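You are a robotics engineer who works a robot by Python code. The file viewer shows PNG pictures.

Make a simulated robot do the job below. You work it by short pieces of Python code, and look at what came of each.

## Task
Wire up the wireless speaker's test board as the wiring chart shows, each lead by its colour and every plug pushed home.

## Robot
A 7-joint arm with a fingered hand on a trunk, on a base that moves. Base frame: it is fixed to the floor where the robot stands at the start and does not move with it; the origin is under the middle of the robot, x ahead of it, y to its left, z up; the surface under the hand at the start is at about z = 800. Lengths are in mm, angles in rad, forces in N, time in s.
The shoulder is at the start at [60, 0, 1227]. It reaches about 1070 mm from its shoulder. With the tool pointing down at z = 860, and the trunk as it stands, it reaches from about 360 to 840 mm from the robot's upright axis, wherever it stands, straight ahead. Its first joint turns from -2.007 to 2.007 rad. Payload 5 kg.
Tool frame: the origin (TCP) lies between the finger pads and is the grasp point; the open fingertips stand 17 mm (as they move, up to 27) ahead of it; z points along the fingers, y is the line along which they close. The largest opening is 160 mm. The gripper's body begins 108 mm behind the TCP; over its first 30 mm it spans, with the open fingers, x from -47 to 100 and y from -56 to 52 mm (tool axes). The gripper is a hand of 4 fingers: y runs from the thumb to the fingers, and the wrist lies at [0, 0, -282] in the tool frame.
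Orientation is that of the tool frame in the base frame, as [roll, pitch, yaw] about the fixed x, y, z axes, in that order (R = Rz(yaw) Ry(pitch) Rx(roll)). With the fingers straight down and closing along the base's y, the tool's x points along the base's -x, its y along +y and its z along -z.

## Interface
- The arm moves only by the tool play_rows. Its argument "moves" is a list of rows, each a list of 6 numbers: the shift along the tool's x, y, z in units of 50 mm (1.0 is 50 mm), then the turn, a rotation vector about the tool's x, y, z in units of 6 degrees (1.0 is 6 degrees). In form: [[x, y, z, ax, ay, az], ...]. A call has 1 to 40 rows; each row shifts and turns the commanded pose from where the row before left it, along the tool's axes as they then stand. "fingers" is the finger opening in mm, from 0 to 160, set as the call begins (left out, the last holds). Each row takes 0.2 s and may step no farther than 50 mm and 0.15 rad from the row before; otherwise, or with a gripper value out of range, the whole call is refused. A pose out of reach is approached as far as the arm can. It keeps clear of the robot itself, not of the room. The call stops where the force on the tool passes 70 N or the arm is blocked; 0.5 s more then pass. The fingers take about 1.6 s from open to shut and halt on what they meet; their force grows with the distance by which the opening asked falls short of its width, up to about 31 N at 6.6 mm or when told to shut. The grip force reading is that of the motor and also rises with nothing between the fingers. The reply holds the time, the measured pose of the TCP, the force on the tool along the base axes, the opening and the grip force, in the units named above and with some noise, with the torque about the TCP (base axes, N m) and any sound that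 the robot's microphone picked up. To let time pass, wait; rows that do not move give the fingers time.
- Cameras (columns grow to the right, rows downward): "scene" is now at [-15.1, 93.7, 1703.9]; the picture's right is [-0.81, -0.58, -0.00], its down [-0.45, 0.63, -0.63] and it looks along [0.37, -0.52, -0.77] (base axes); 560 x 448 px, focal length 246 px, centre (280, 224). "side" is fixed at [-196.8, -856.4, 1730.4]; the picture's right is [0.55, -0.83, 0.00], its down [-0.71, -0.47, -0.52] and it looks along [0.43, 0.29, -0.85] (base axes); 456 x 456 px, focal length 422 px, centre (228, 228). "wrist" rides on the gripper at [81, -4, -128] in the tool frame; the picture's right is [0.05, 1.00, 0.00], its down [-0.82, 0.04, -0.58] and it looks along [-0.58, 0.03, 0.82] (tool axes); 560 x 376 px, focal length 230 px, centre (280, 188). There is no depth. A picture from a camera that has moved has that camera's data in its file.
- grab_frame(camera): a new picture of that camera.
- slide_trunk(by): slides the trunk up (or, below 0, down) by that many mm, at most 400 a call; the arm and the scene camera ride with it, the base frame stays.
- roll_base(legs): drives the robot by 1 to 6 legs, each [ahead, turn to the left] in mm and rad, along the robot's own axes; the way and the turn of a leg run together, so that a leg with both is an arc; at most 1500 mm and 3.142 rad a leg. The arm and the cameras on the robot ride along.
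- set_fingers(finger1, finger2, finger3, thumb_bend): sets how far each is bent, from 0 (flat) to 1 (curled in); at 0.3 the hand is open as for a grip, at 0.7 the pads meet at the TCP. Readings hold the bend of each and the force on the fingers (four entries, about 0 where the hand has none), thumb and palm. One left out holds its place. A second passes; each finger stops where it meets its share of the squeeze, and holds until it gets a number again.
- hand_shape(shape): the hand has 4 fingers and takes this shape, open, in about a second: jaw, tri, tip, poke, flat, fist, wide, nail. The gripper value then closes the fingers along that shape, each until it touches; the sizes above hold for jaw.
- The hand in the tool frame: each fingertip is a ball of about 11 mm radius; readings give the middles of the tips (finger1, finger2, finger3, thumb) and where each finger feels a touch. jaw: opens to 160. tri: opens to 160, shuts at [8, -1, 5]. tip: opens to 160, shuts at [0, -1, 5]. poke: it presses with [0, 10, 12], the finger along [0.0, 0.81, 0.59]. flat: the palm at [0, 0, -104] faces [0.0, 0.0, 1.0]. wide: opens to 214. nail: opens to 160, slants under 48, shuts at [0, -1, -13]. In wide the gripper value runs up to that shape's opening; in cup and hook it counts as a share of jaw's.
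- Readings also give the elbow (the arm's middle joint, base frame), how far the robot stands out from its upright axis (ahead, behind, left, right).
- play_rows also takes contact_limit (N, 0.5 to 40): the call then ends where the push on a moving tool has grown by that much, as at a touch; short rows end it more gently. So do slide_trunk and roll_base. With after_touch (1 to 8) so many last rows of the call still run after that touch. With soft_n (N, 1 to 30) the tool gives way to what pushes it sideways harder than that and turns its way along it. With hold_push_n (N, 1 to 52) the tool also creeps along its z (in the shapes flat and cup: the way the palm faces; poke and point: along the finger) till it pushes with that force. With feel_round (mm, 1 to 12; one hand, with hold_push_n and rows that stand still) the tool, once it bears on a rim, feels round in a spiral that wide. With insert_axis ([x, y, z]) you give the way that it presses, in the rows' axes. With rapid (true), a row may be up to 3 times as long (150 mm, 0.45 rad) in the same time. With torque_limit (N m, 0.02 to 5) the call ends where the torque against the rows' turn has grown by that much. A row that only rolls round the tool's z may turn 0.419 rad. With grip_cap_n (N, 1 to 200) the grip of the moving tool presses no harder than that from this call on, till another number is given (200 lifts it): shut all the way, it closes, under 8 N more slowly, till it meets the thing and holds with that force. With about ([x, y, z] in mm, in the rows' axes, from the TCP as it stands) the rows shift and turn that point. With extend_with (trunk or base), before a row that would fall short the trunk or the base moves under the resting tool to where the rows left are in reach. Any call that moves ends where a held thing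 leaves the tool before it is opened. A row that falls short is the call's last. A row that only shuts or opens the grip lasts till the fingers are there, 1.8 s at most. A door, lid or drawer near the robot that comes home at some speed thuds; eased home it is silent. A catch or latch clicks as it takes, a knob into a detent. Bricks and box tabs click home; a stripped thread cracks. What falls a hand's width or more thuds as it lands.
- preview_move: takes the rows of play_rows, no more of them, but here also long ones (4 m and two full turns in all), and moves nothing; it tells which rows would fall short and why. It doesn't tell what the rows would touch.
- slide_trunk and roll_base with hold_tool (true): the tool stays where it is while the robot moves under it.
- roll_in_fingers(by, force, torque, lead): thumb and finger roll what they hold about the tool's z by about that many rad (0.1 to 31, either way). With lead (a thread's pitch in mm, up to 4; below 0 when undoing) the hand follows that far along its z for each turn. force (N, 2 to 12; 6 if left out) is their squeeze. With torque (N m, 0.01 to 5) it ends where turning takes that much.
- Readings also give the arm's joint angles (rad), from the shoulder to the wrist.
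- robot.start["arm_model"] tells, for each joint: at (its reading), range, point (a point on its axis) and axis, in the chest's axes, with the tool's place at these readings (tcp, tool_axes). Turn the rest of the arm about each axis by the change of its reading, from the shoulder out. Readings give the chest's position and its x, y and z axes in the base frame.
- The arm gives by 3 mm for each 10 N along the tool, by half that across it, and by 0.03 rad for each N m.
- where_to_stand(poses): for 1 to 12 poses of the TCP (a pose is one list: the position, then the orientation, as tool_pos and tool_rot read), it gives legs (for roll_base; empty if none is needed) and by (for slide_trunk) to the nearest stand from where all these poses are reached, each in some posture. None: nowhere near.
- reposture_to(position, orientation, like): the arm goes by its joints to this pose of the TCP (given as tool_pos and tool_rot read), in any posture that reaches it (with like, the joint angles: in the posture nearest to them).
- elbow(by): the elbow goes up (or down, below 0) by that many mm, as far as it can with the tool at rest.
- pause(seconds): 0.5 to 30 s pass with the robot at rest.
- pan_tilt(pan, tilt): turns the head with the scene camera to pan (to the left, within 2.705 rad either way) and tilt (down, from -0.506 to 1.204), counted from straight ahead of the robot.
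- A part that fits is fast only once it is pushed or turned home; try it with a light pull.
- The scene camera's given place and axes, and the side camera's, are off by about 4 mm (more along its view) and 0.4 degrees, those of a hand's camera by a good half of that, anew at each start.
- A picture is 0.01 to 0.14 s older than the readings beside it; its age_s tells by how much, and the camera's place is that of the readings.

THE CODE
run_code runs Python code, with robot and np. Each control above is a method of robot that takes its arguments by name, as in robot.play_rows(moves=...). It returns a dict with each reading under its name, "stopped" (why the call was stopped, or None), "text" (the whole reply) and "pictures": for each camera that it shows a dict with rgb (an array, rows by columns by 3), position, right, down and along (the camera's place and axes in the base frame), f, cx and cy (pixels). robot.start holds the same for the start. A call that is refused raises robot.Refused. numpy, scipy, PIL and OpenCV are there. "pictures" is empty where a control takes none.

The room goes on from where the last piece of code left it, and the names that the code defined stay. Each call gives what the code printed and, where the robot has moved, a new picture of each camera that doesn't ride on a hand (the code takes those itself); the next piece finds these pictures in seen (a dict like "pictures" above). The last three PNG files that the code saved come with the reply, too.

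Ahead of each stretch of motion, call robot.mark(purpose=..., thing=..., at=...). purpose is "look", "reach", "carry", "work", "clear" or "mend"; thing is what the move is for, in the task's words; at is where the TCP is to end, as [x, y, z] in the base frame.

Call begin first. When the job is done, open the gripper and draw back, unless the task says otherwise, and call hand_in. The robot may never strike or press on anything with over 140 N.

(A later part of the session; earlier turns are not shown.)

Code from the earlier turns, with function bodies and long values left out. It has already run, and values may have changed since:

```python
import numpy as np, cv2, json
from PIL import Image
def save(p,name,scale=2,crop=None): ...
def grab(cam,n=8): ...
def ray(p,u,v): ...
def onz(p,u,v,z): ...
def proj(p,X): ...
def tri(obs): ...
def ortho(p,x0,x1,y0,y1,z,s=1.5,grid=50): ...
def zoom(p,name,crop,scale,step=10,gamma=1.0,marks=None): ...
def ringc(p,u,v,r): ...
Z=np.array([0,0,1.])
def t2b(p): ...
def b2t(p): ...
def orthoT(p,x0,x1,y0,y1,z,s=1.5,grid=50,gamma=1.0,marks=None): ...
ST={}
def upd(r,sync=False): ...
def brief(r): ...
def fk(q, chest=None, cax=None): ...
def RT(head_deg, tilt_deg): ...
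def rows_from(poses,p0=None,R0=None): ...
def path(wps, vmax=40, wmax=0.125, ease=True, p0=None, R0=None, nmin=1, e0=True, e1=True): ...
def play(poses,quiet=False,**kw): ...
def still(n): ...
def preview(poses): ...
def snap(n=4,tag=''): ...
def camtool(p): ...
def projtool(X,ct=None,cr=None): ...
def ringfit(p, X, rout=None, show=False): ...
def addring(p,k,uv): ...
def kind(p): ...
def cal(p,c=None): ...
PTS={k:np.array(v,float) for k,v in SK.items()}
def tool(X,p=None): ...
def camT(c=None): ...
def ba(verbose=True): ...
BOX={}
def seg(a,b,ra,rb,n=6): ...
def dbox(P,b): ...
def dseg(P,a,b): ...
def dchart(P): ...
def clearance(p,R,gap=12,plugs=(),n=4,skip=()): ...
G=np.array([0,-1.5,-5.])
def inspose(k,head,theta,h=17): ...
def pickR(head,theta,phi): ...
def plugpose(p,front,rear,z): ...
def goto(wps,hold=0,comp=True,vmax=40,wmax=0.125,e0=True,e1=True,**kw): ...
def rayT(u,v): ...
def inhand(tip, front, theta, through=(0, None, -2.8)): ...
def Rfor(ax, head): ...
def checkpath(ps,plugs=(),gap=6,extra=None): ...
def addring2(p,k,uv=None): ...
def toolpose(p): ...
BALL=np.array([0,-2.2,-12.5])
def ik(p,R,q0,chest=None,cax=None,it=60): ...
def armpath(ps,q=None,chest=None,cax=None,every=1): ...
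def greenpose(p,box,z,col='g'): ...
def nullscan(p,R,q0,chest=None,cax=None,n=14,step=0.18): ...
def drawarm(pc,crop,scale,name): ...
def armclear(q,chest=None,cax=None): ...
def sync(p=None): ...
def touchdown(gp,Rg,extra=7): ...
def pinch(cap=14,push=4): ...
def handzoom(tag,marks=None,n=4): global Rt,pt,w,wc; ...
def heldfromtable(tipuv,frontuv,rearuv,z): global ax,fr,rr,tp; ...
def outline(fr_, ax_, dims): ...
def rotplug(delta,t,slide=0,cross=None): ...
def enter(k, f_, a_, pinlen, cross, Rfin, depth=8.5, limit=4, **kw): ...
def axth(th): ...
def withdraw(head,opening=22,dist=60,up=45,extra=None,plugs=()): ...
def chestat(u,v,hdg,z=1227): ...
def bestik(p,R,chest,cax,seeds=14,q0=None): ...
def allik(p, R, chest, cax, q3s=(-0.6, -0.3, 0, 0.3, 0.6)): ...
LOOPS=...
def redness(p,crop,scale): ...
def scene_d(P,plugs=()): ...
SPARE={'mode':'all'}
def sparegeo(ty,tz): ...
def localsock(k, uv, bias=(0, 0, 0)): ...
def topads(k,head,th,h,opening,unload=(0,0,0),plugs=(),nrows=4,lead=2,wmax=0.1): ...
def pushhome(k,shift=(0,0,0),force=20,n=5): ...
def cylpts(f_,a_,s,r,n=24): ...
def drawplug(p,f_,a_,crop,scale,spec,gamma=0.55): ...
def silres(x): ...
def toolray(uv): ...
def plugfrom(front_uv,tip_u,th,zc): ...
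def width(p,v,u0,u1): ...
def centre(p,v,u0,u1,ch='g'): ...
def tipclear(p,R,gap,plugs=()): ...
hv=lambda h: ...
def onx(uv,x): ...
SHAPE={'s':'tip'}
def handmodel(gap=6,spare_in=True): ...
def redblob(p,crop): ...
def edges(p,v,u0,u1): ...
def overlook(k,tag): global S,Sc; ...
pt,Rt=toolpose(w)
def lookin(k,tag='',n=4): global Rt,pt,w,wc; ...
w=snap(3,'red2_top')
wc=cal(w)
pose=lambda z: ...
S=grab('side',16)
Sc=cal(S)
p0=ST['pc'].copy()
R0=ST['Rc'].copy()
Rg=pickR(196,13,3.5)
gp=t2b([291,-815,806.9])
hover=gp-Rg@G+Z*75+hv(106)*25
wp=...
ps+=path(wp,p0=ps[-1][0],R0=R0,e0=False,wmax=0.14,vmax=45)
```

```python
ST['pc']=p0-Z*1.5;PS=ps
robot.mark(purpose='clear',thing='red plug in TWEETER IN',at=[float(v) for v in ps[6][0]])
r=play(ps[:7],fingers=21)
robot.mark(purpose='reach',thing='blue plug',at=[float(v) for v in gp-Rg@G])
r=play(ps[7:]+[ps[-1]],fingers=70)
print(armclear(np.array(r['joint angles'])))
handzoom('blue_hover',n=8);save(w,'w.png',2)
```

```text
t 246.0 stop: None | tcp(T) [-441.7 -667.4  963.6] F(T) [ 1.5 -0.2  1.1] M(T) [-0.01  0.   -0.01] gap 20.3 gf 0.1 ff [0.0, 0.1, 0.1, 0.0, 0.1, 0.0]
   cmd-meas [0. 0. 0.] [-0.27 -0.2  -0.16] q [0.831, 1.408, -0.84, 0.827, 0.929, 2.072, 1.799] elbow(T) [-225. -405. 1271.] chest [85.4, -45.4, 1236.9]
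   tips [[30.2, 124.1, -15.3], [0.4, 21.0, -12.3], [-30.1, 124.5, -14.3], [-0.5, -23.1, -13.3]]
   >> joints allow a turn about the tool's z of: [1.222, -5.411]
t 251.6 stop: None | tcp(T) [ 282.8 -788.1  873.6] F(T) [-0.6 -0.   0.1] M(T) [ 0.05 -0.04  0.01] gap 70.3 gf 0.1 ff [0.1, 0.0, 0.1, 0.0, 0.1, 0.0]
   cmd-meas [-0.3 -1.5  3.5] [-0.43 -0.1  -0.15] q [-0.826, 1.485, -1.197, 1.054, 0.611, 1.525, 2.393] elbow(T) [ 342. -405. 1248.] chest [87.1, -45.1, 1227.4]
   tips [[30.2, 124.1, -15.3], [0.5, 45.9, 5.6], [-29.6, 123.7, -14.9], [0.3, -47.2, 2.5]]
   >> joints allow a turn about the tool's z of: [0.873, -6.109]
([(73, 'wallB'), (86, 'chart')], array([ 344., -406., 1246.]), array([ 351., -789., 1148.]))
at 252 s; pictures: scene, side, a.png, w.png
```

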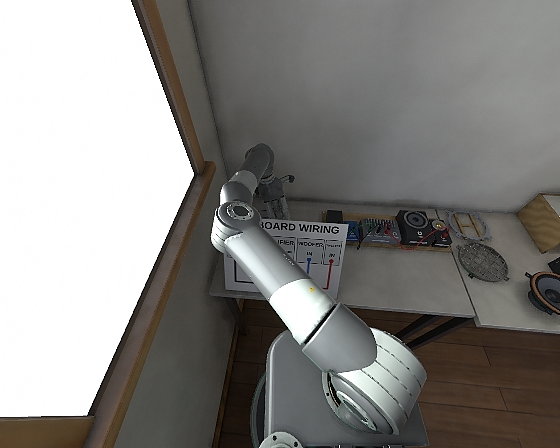

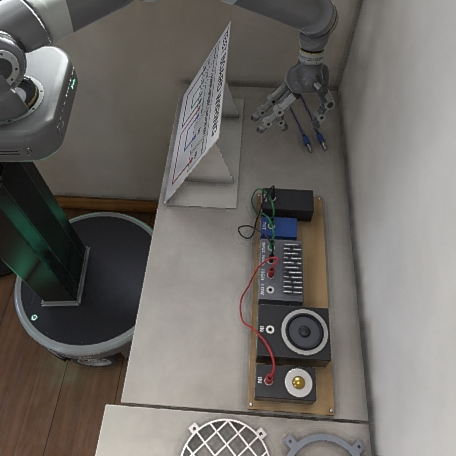

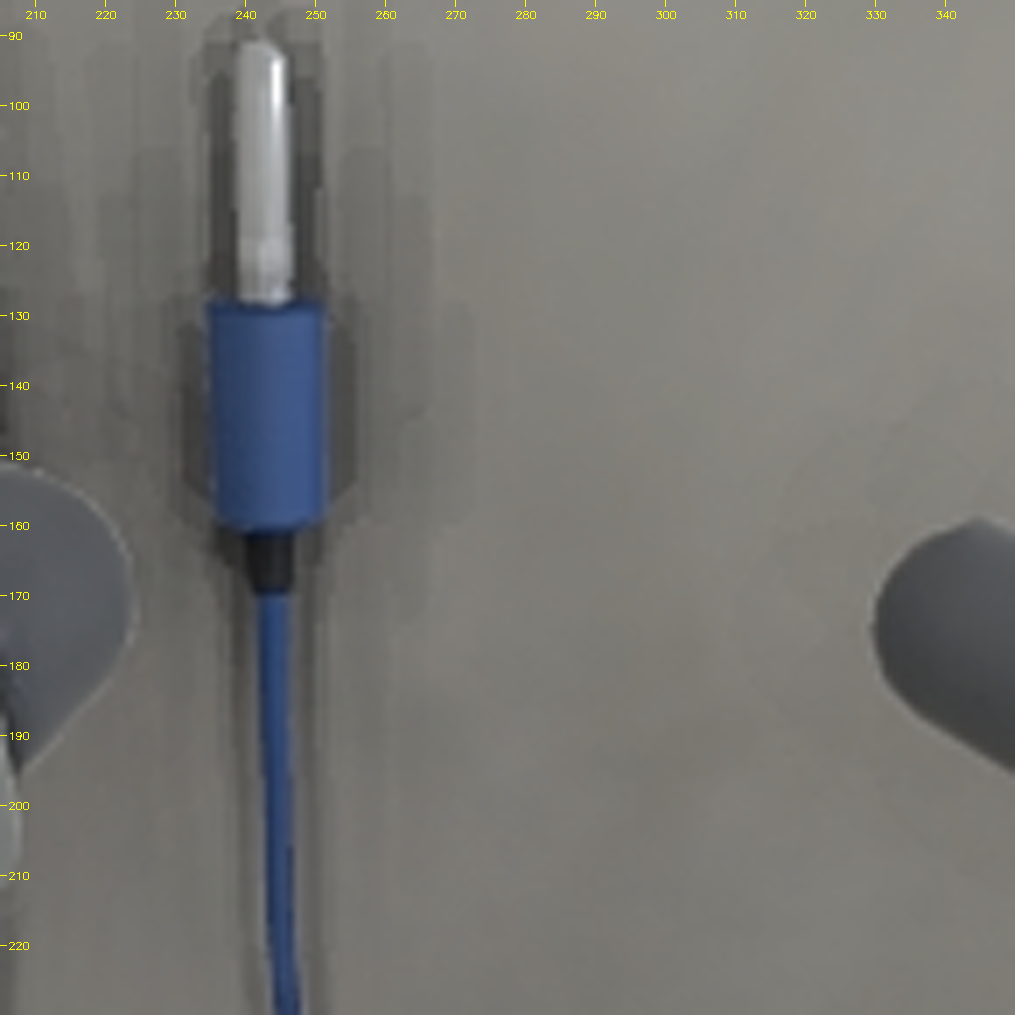

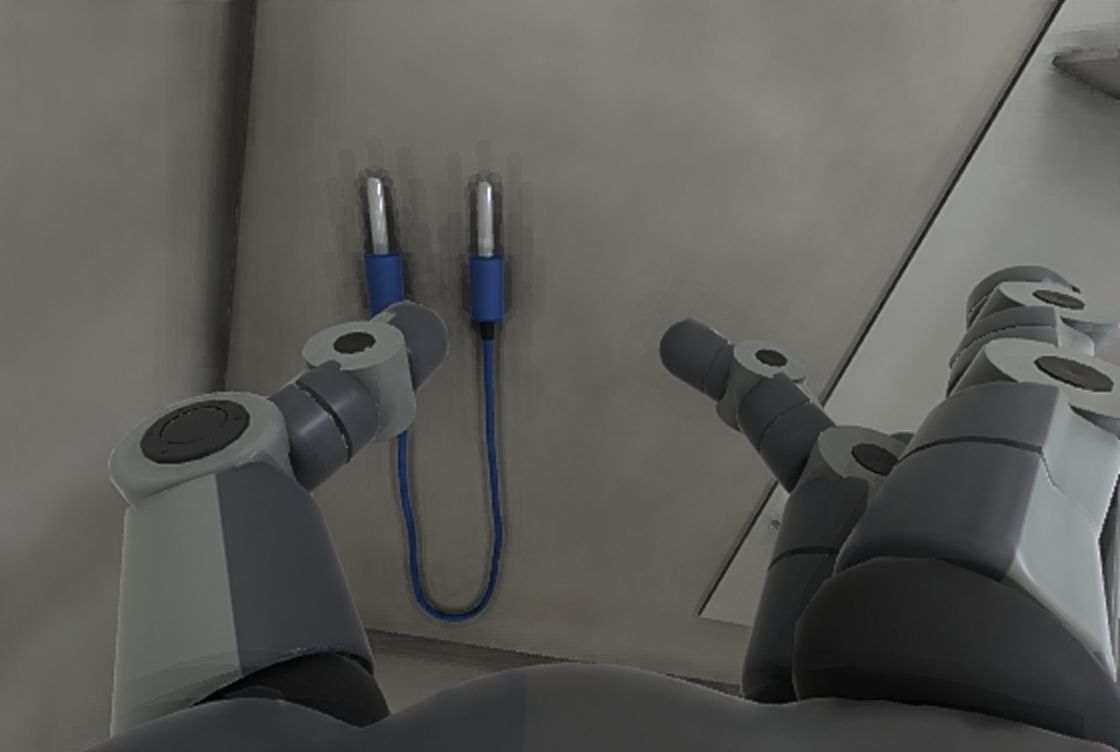

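```python
a,d,L,hd=plugpose(wc,(243.0,127.8),(243.7,159.3),806.9);print('plug1',b2t(a).round(1),L.round(1),hd.round(1),'pin',np.linalg.norm(onz(wc,242.3,90.6,806.9)-a).round(1),'dia',np.linalg.norm(onz(wc,234.7,135,807)-onz(wc,251.4,135,807)).round(1))
a2,d2,L2,hd2=plugpose(wc,(191.0,126.7),(187.5,88.5),806.9);print('plug2 front',b2t(a2).round(1),L2.round(1),hd2.round(1))
side=np.cross(Z,d)*-1;print('finger side',b2t(side).round(2),'plug2 along/lateral',((a2-a)@d).round(1),((a2-a)@side).round(1))
print('table back edge',[b2t(onz(wc,*uv,799.5)).round(0).tolist() for uv in ((127,5),(121,100),(113,190))])
gp=a-d*21;Rg=pickR(hd,13,3.5);tgt=gp-Rg@G
TH=np.array([0,-47.2,2.5]);nailT=np.array([-8,-49,17.5])
def thumbat(lat,h):
    p=a-d*15+side*lat-Rg@TH;p[2]=799.5+h-(Rg@nailT)[2];return (p,Rg)
ps=path([thumbat(-21.5,22),thumbat(-21.5,2.5)],vmax=14)+[thumbat(l,2) for l in (-27,-34,-41,-45.5)]+[(tgt,Rg)]
print([b2t(p).round(0).tolist() for p,R in ps]);SHAPE['s']='tip';checkpath(ps[:-1],[],70);SHAPE['s']='nail';armpath(ps)
print('wall-side points',b2t(ps[-2][0]+np.array([[0,-95,-54],[0,-90,-80]])@Rg.T).round(0))
```

```text
plug1 [ 269.5 -819.9  806.9] 28.2 -163.3 pin 29.8 dia 14.5
plug2 front [ 282.4 -861.8  806.9] 29.9 15.9
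finger side [-0.29  0.96  0.  ] plug2 along/lateral -0.3 -43.9
table back edge [[213.0, -923.0, 800.0], [280.0, -921.0, 800.0], [365.0, -921.0, 800.0]]
[[281.0, -790.0, 873.0], [279.0, -790.0, 864.0], [277.0, -791.0, 851.0], [277.0, -791.0, 838.0], [277.0, -791.0, 828.0], [277.0, -791.0, 824.0], [279.0, -796.0, 823.0], [281.0, -803.0, 823.0], [283.0, -810.0, 823.0], [284.0, -814.0, 823.0], [288.0, -812.0, 802.0]]
clear: [(39.0, 'thumb', 'wallB'), (38.0, 'thumb', 'wallB'), (32.0, 'tips', 'table'), (19.0, 'tips', 'table'), (10.0, 'tips', 'table'), (6.0, 'tips', 'table'), (5.0, 'tips', 'table'), (5.0, 'tips', 'table'), (5.0, 'tips', 'table'), (5.0, 'tips', 'table')]
arm: [(74, 'wallB', np.float64(0.0)), (73, 'wallB', np.float64(0.0)), (68, 'chart', np.float64(0.0)), (58, 'chart', np.float64(0.0)), (51, 'chart', np.float64(0.0)), (47, 'chart', np.float64(0.0)), (47, 'chart', np.float64(0.0)), (48, 'chart', np.float64(0.0)), (47, 'chart', np.float64(0.0)), (47, 'chart', np.float64(0.0)), (31, 'chart', np.float64(0.0))] 
 q end [-0.72  1.62 -1.18  0.83  0.66  1.49  2.5 ] elbow [ 313. -435. 1192.] wrist [ 354. -810. 1076.]
wall-side points [[ 324. -904.  870.]
 [ 328. -899.  896.]]
at 252 s; pictures: none, as the robot has not moved
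```

```python
sync(w)
ps=path([thumbat(-21.5,14)],vmax=16)
r=play(ps+[ps[-1]]);print(armclear(np.array(r['joint angles'])))
handzoom('blue_gap',n=6)
zoom(w,'a.png',(140,85,290,230),7,gamma=0.75)
print('thumb ball along/lateral/height',[round(float((pt+Rt@TH-a)@e),1) for e in (d,side,Z)])
```

```text
t 252.9 stop: None | tcp(T) [ 275.4 -789.9  837.1] F(T) [ 0.4 -0.5 -0.6] M(T) [-0.    0.01  0.01] gap 70.3 gf 0.1 ff [0.0, 0.0, 0.1, 0.0, 0.0, 0.0]
   cmd-meas [ 1.8 -1.1 -1.8] [ 0.08 -0.25  0.04] q [-0.808, 1.538, -1.173, 1.037, 0.658, 1.457, 2.416] elbow(T) [ 336. -409. 1225.] chest [87.0, -45.0, 1227.4]
   tips [[30.2, 124.1, -15.3], [0.5, 45.9, 5.6], [-29.6, 123.7, -14.9], [0.3, -47.2, 2.5]]
   >> joints allow a turn about the tool's z of: [0.698, -6.109]
([(56, 'chart'), (73, 'wallB')], array([ 340., -411., 1225.]), array([ 344., -789., 1109.]))
thumb ball along/lateral/height [-15.0, -21.0, 22.9]
at 253 s; pictures: scene, side, a.png
```

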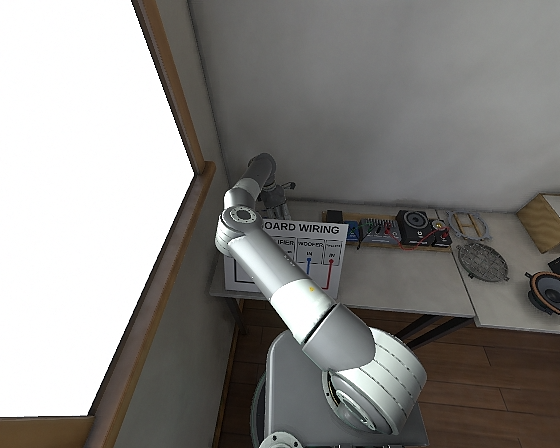

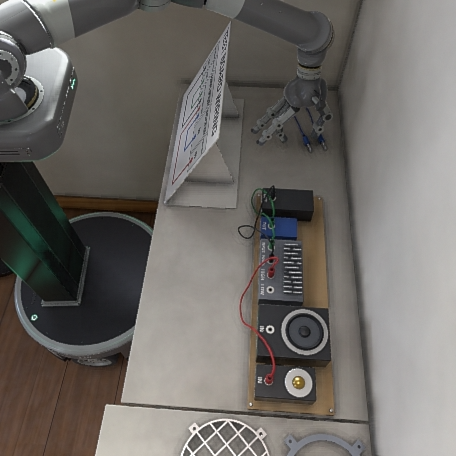

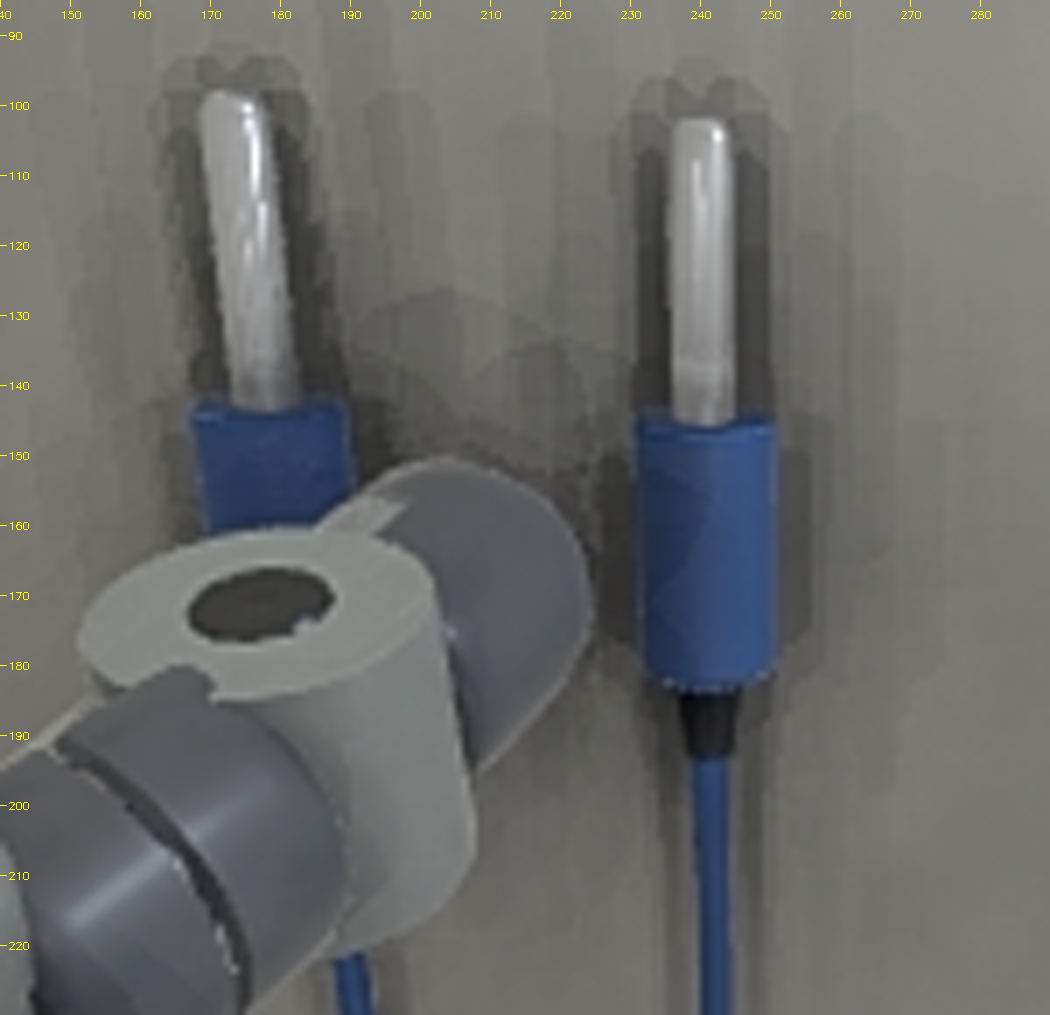

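```python
handzoom('b0',n=4)
save(w,'w.png',2)
print(b2t(a),b2t(d),b2t(side),TH,nailT,G,BALL)
S=grab('side',4);save(S,'s.png',2)
print(BOX, PTS)
```

```text
[ 269.54436494 -819.8540606   806.9       ] [-0.95786238 -0.28722753  0.        ] [-0.28722753  0.95786238  0.        ] [  0.  -47.2   2.5] [ -8.  -49.   17.5] [ 0.  -1.5 -5. ] [  0.   -2.2 -12.5]
{'bat': [np.float64(-1.7), np.float64(63.3), np.float64(-820.1), np.float64(-692.1), np.float64(800.0), np.float64(860.9973292172717)], 'rec': [np.float64(-66.7), np.float64(-11.7), np.float64(-782.1), np.float64(-692.1), np.float64(800.0), np.float64(843.5681055985028)], 'inp': [np.float64(-237.07373961690772), np.float64(-82.23175852675662), np.float64(-791.4357320329932), np.float64(-691.776612330311), np.float64(800.0), np.float64(853.7682235904426)], 'woo': [np.float64(-364.7), np.float64(-253.7), np.float64(-841.1), np.float64(-692.1), np.float64(800.0), np.float64(870.0987894559546)], 'twe': [np.float64(-441.17673774016134), np.float64(-376.1741081961074), np.float64(-813.0427611434137), np.float64(-693.1847515556268), np.float64(800.0), np.float64(856.0491592357048)], 'grille': [-690, -485, -725, -530, 800, 812]} {'bat': array([  32.3, -717. ,  861.5]), 'rec': array([ -40.33638946, -718.24983335,  843.5681056 ]), 'inp': array([-106.2610149 , -717.98354194,  853.76822359]), 'pow': array([-141.71302654, -718.02634181,  853.77665317]), 'high': array([-177.54631926, -718.20436602,  853.7877762 ]), 'low': array([-213.20501839, -718.3160092 ,  853.78864225]), 'woo': array([-309.28657142, -718.39675598,  870.09878946]), 'twe': array([-408.87038357, -718.82001533,  856.04915924])}
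at 253 s; pictures: a.png, w.png, s.png
```

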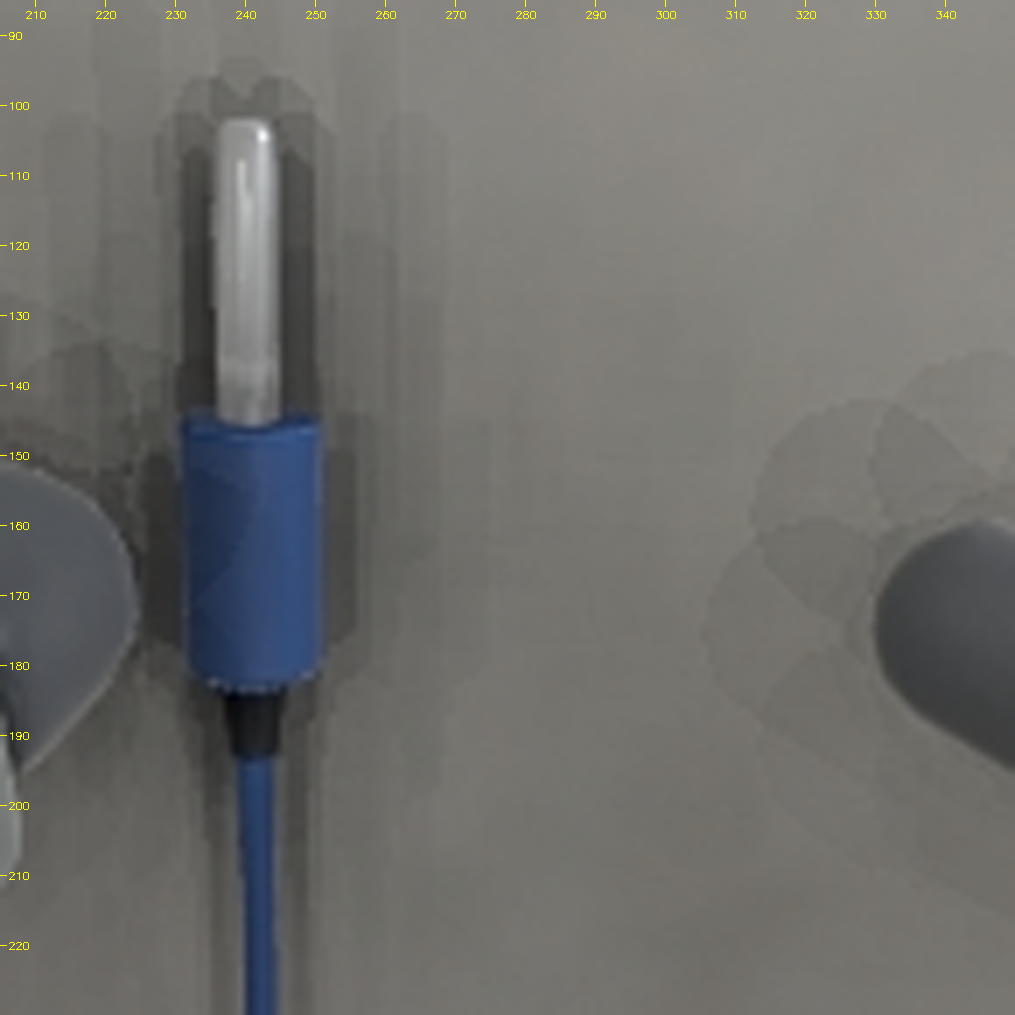

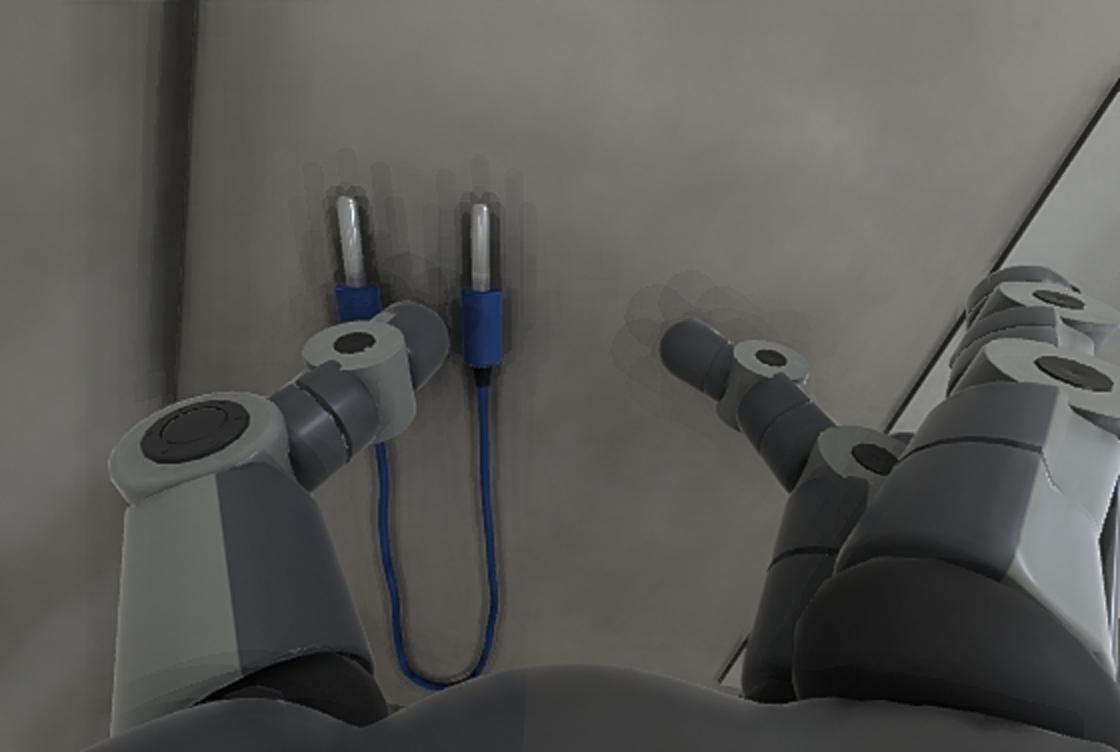

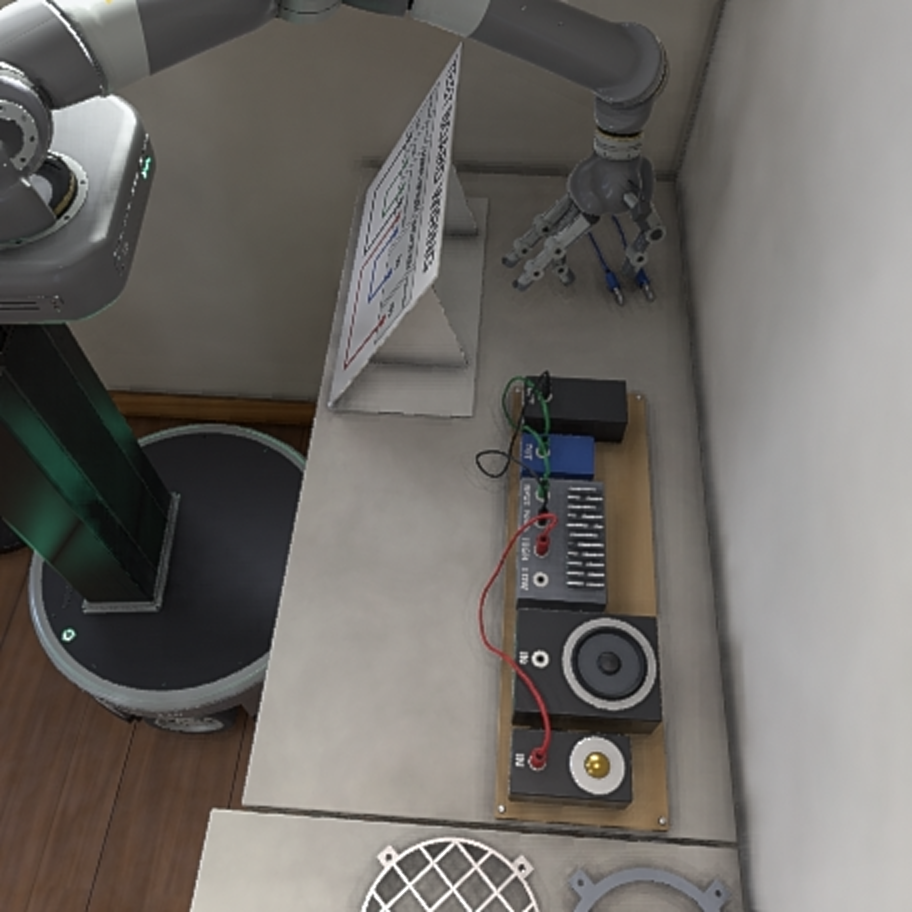

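```python
sync(w)
ps=[thumbat(-21.5,h) for h in (10,6,3.5,2.2)]+[thumbat(l,2) for l in (-27,-34,-41,-45.5)]
armpath(ps)
checkpath(ps,(),70)
robot.mark(purpose='reach',thing='blue plug',at=[float(x) for x in (gp-Rg@G)])
r=play(ps,contact_limit=3)
handzoom('b1',n=4);save(w,'w.png',2)
print(armclear(r['joint angles']))
```

```text
arm: [(53, 'chart', np.float64(0.0)), (50, 'chart', np.float64(0.0)), (48, 'chart', np.float64(0.0)), (47, 'chart', np.float64(0.0)), (48, 'chart', np.float64(0.0)), (48, 'chart', np.float64(0.0)), (48, 'chart', np.float64(0.0)), (48, 'chart', np.float64(0.0))] 
 q end [-0.72  1.59 -1.18  0.86  0.64  1.5   2.47] elbow [ 316. -433. 1206.] wrist [ 350. -812. 1097.]
clear: [(30.0, 'tips', 'table'), (26.0, 'tips', 'table'), (24.0, 'tips', 'table'), (22.0, 'tips', 'table'), (22.0, 'tips', 'table'), (22.0, 'tips', 'table'), (22.0, 'tips', 'table'), (22.0, 'tips', 'table')]
t 255.1 stop: None | tcp(T) [ 283.8 -813.1  823.9] F(T) [ 0.6  0.4 -0.4] M(T) [0.01 0.   0.03] gap 70.3 gf 0.1 ff [0.1, 0.0, 0.0, 0.1, 0.0, 0.1]
   cmd-meas [ 0.2 -0.9 -0.6] [-0.12  0.23  0.11] q [-0.719, 1.585, -1.175, 0.859, 0.635, 1.503, 2.47] elbow(T) [ 313. -431. 1207.] chest [87.0, -45.0, 1227.4]
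   tips [[30.2, 124.1, -15.3], [0.5, 45.9, 5.6], [-29.6, 123.7, -14.9], [0.3, -47.2, 2.5]]
   >> joints allow a turn about the tool's z of: [0.698, -6.109]
([(49, 'chart'), (49, 'wallB')], array([ 314., -434., 1207.]), array([ 348., -813., 1098.]))
at 255 s; pictures: scene, side, a.png, w.png
```

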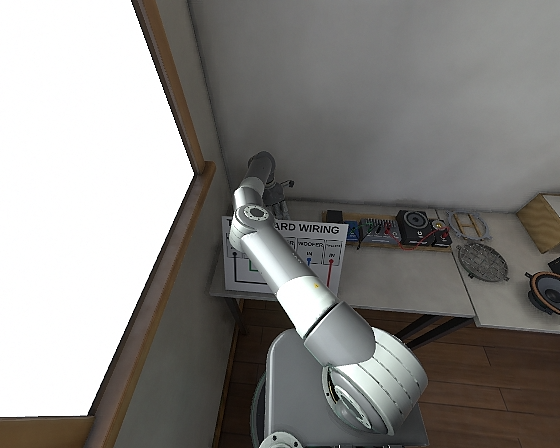

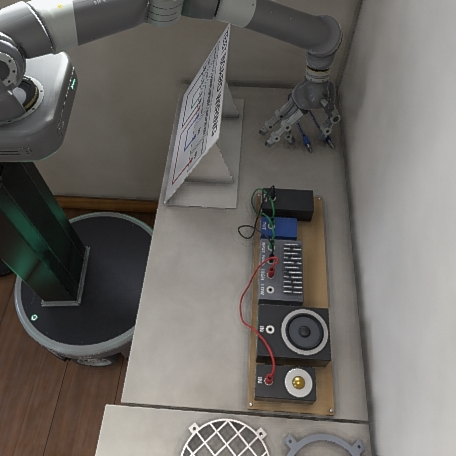

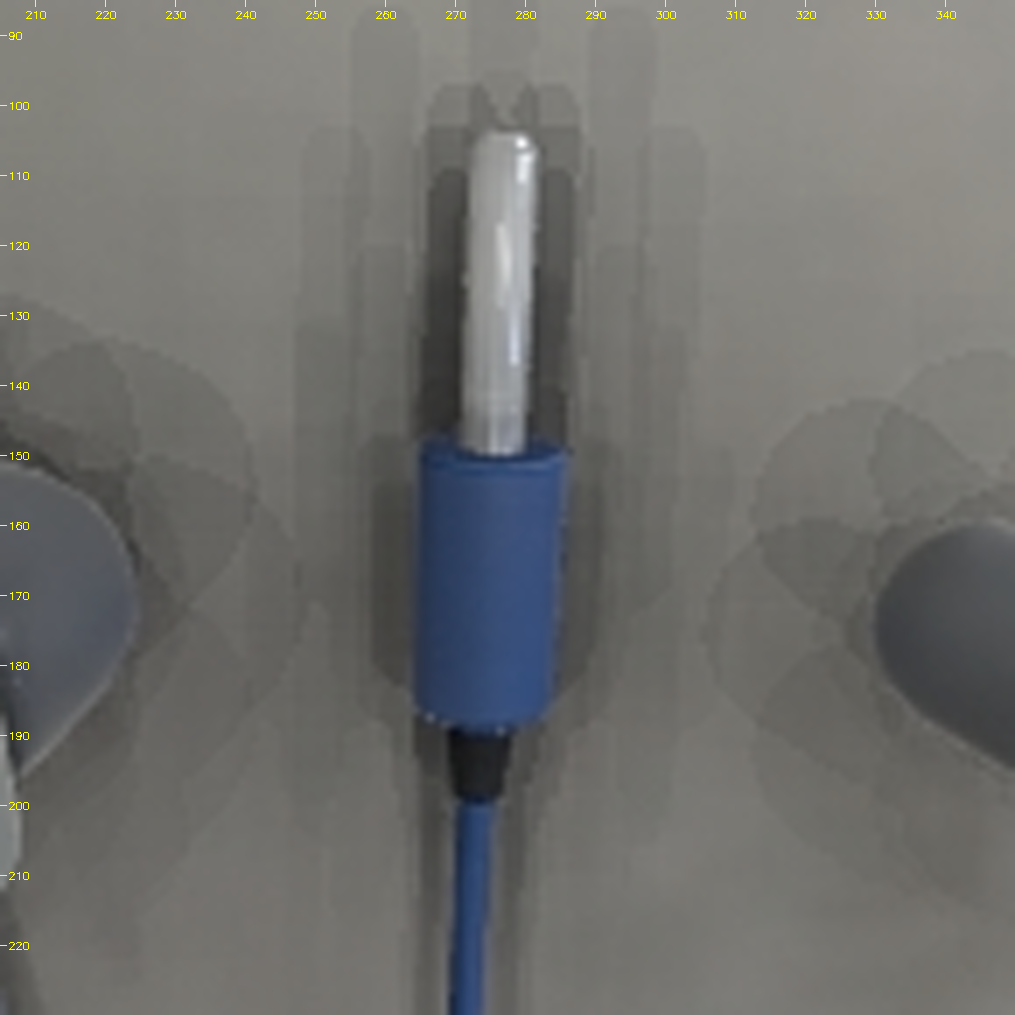

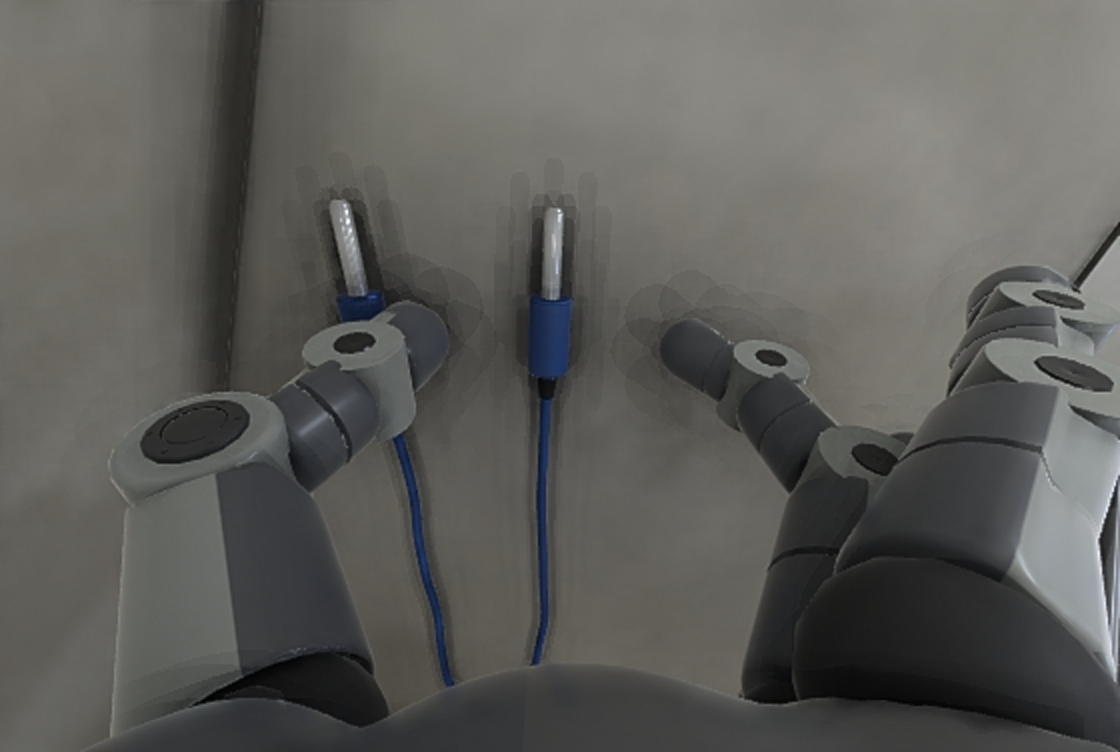

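```python
a2,d2,L,hd=plugpose(wc,(275.7,149.3),(273.7,187.3),806.9)
print(b2t(a2).round(1),L,hd%360,b2t(a).round(1))
tipp=onz(wc,277.2,104.2,806.9);dd=tipp-onz(wc,273.7,187.3,806.9);print(np.degrees(np.arctan2(*b2t(dd)[[1,0]]))%360,np.linalg.norm(tipp-a2))
tgt=gp-Rg@G
print(b2t(tgt),b2t(ST['pc']))
p1=tgt.copy();p1[2]=ST['pc'][2]+1
r=play([(ST['pc']+(p1-ST['pc'])*f,Rg) for f in (0.5,1,1,1)],fingers=21)
handzoom('b2',n=4);save(w,'w.png',2)
```

```text
[ 270.8 -818.5  806.9] 28.50836130632356 195.9688314909628 [ 269.5 -819.9  806.9]
196.5258943265599 29.412063470526324
[ 288.06664951 -812.42634266  802.12880947] [ 284.03069458 -813.98252247  823.30730193]
t 256.4 stop: None | tcp(T) [ 288.8 -811.9  825.2] F(T) [-0.6  0.3 -1.2] M(T) [ 0.01 -0.   -0.04] gap 26.3 gf 1.8 ff [0.0, 0.1, 0.0, 0.0, 0.0, 0.0]
   cmd-meas [-0.8 -0.6 -0.9] [0.   0.39 0.07] q [-0.724, 1.585, -1.176, 0.853, 0.634, 1.506, 2.477] elbow(T) [ 317. -432. 1208.] chest [87.0, -45.1, 1227.4]
   tips [[30.2, 124.1, -15.3], [0.6, 21.8, -12.3], [-29.6, 123.7, -14.9], [0.0, -25.7, -13.6]]
   >> mean force: [0.31, 0.08, -0.11]
   >> joints allow a turn about the tool's z of: [0.698, -6.109]
at 256 s; pictures: scene, side, a.png, w.png
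```

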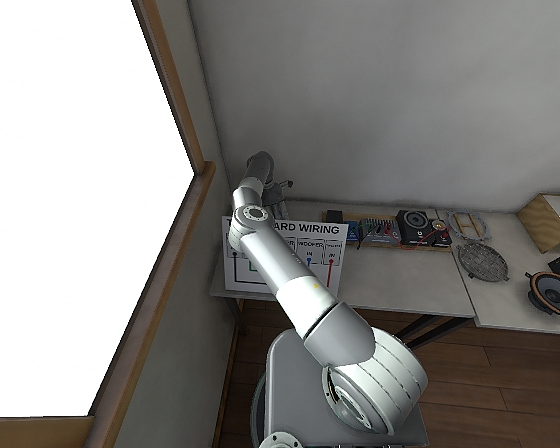

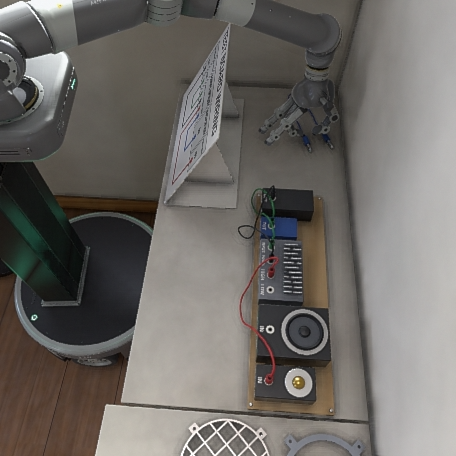

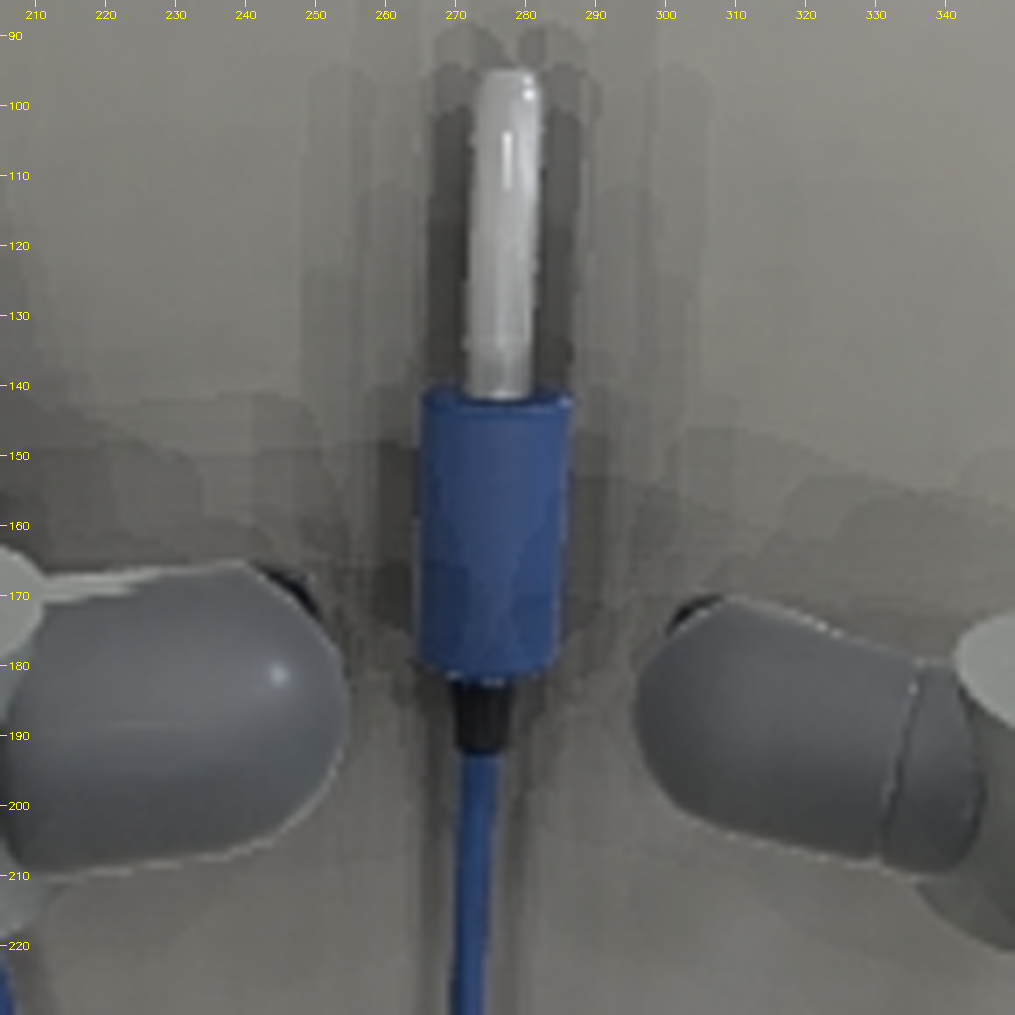

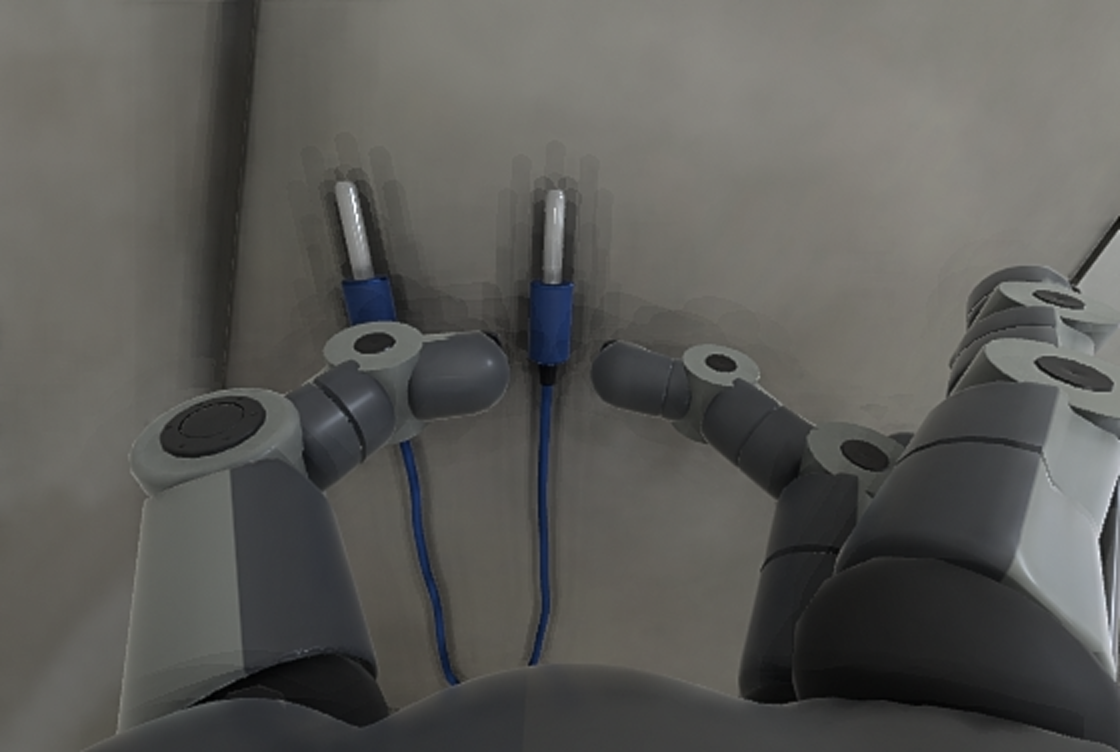

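```python
a2,d2,L,hd=plugpose(wc,(275.9,141.5),(273.9,180.0),806.9)
print(b2t(a2).round(1),L,hd%360)
f2_=onz(wc,182,140.5,806.9);t2_=onz(wc,172.3,91.5,806.9);dd=(t2_-f2_)/np.linalg.norm(t2_-f2_)
print('plug2 front',b2t(f2_).round(1),np.degrees(np.arctan2(*b2t(dd)[[1,0]]))%360,'lat',(f2_-a2)@side,'along',(f2_-a2)@d)
gp=a2-d*21;tgt=gp-Rg@G
pl=np.array([f2_-dd*s for s in np.linspace(0,28,15)])
for gap in (21,14):
  for k,Sx in handmodel(gap).items():
    P=Sx[:,:3]@Rg.T+tgt
    D=np.linalg.norm(P[:,None]-pl[None],axis=2).min(1)-Sx[:,3]-7.25
    print(gap,k,D.min().round(1),end=' | ')
  print()
armpath([(tgt,Rg)])
```

```text
[ 271.8 -820.1  806.9] 27.905897014654798 196.06297083538757
plug2 front [ 290.8 -878.8  806.9] 201.28259298073453 lat -61.699636670111076 along -1.3378499424303658
21 tips 3.1 | 21 hubs 0.2 | 21 thumb 1.3 | 21 f2 86.3 | 21 spare 123.2 | 21 body 89.2 | 21 cam 124.4 | 21 box 129.8 | 
14 tips 5.8 | 14 hubs 3.0 | 14 thumb 4.0 | 14 f2 82.8 | 14 spare 123.2 | 14 body 89.2 | 14 cam 124.4 | 14 box 129.8 | 
arm: [(32, 'chart', np.float64(0.0))] 
 q end [-0.71  1.62 -1.17  0.82  0.65  1.49  2.51] elbow [ 312. -435. 1192.] wrist [ 356. -810. 1076.]
at 256 s; pictures: none, as the robot has not moved
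```

```python
a=a2;gp=a-d*21+side*0.7
sync(w)
r=touchdown(gp,Rg)
handzoom('b3',n=4);save(w,'w.png',2)
print(armclear(r['joint angles']))
```

```text
t 258.9 stop: stopped in row 9: the force on the tool changed by as much as was asked; the commanded pose now lies on the row's line, as far along as the tool got | tcp(T) [ 288.3 -812.8  800. ] F(T) [0.2 0.2 1.7] M(T) [-0.04 -0.03 -0.01] gap 19.9 gf 0.1 ff [0.0, 0.0, 0.1, 0.1, 1.6, 0.1]
   cmd-meas [0. 0. 0.] [ 0.03  0.28 -0.27] q [-0.712, 1.618, -1.161, 0.827, 0.651, 1.473, 2.498] elbow(T) [ 308. -433. 1193.] chest [86.9, -45.0, 1227.4]
   tips [[30.3, 125.2, -14.3], [0.1, 21.7, -12.2], [-29.7, 125.3, -15.6], [-0.2, -23.1, -13.9]]
   >> touch: [-, -, -, [-8.2, -22.0, -2.0]]
   >> joints allow a turn about the tool's z of: [0.524, -6.109]
   >> stopped in row 9: the force on the tool changed by as much as was asked; the commanded pose now lies on the row's line, as far along as the tool got
grip point [ 289.9 -814.2  804.8]
([(32, 'chart'), (52, 'wallB')], array([ 312., -435., 1193.]), array([ 353., -810., 1075.]))
at 259 s; pictures: scene, side, a.png, w.png
```

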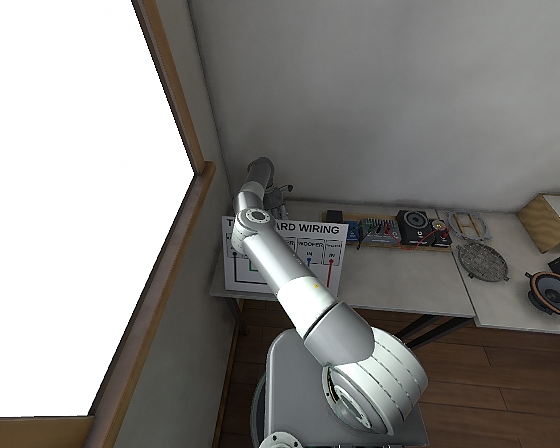

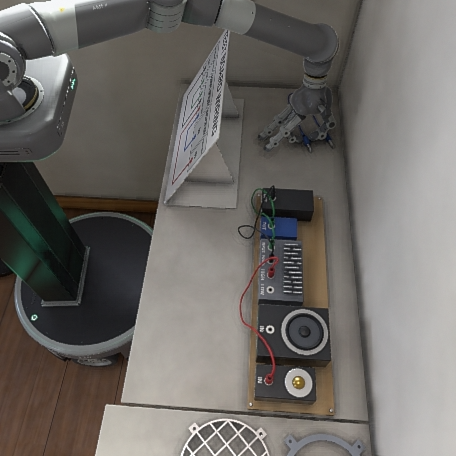

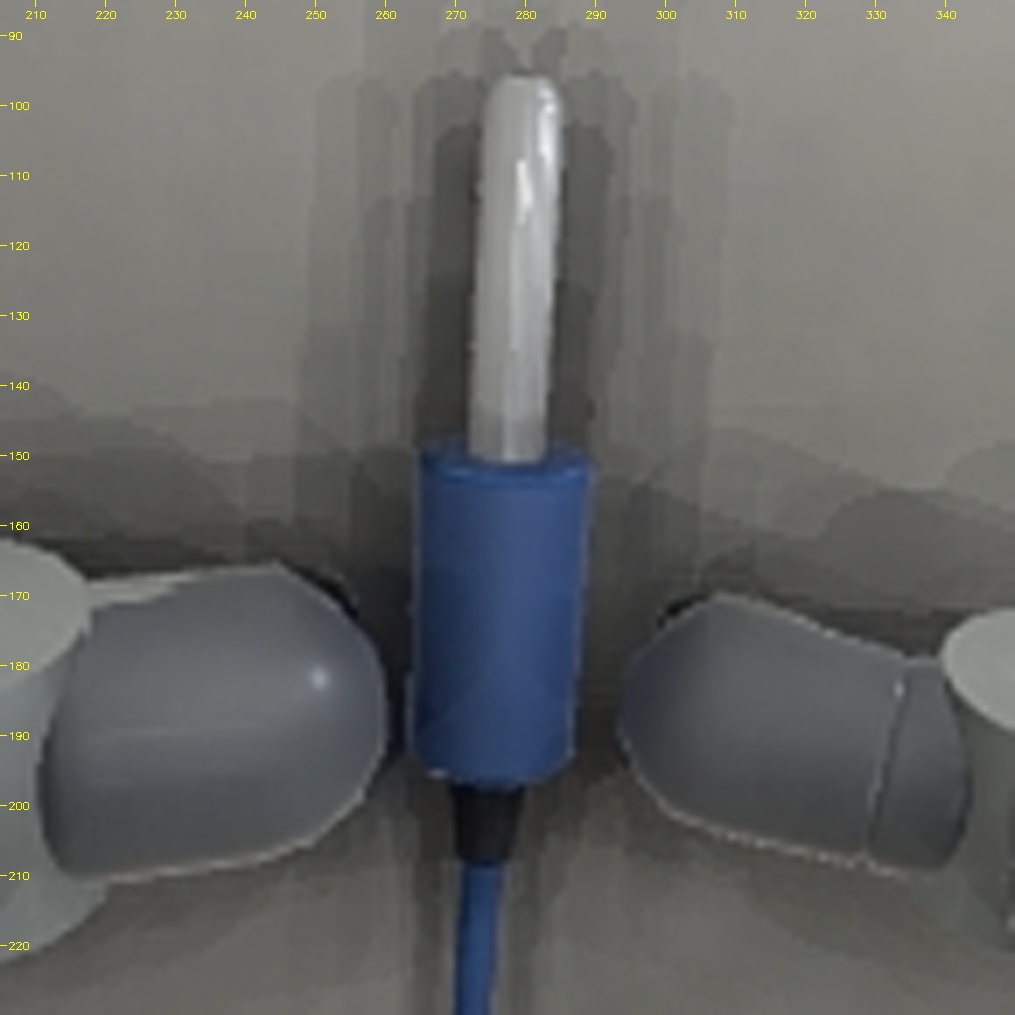

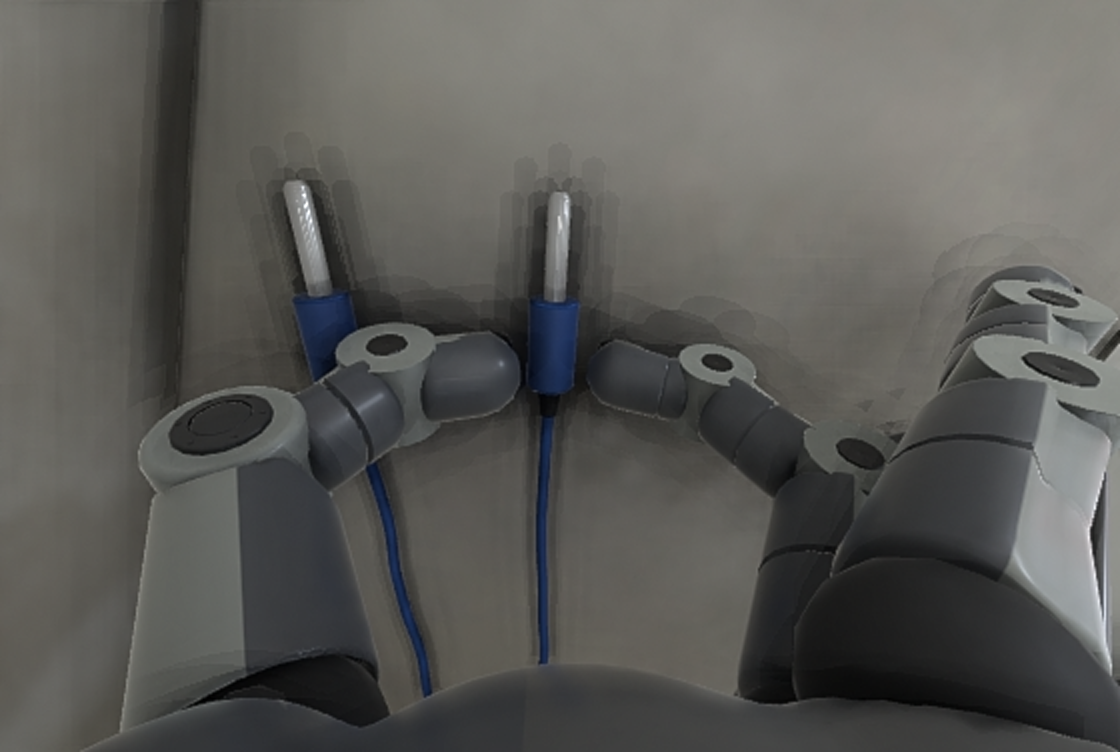

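```python
r=pinch(11,5)
handzoom('b4',n=3)
zoom(w,'b.png',(205,85,350,230),5,gamma=0.75)
print(r['finger_gap'])
```

```text
t 260.9 stop: None | tcp(T) [ 287.9 -810.4  800. ] F(T) [-1.3  1.4  4.8] M(T) [ 0.47 -0.01 -0.03] gap 8.1 gf 10.9 ff [0.0, 8.0, 3.7, 0.0, 10.4, 0.0]
   cmd-meas [0. 0. 0.] [-0.61 -0.29 -0.44] q [-0.703, 1.625, -1.164, 0.803, 0.634, 1.496, 2.501] elbow(T) [ 304. -435. 1191.] chest [86.6, -44.8, 1227.4]
   tips [[30.1, 97.5, 3.6], [0.2, 13.0, -11.4], [-30.3, 115.8, -6.9], [1.1, -17.3, -15.1]]
   >> mean force: [-0.97, 0.7, 5.74]
   >> touch: [-, [-1.1, 5.7, -10.4], [-31.5, 115.3, 1.6], [-1.2, -9.5, -10.5]]
   >> joints allow a turn about the tool's z of: [0.524, -6.109]
8.1
at 261 s; pictures: scene, side, a.png, b.png
```

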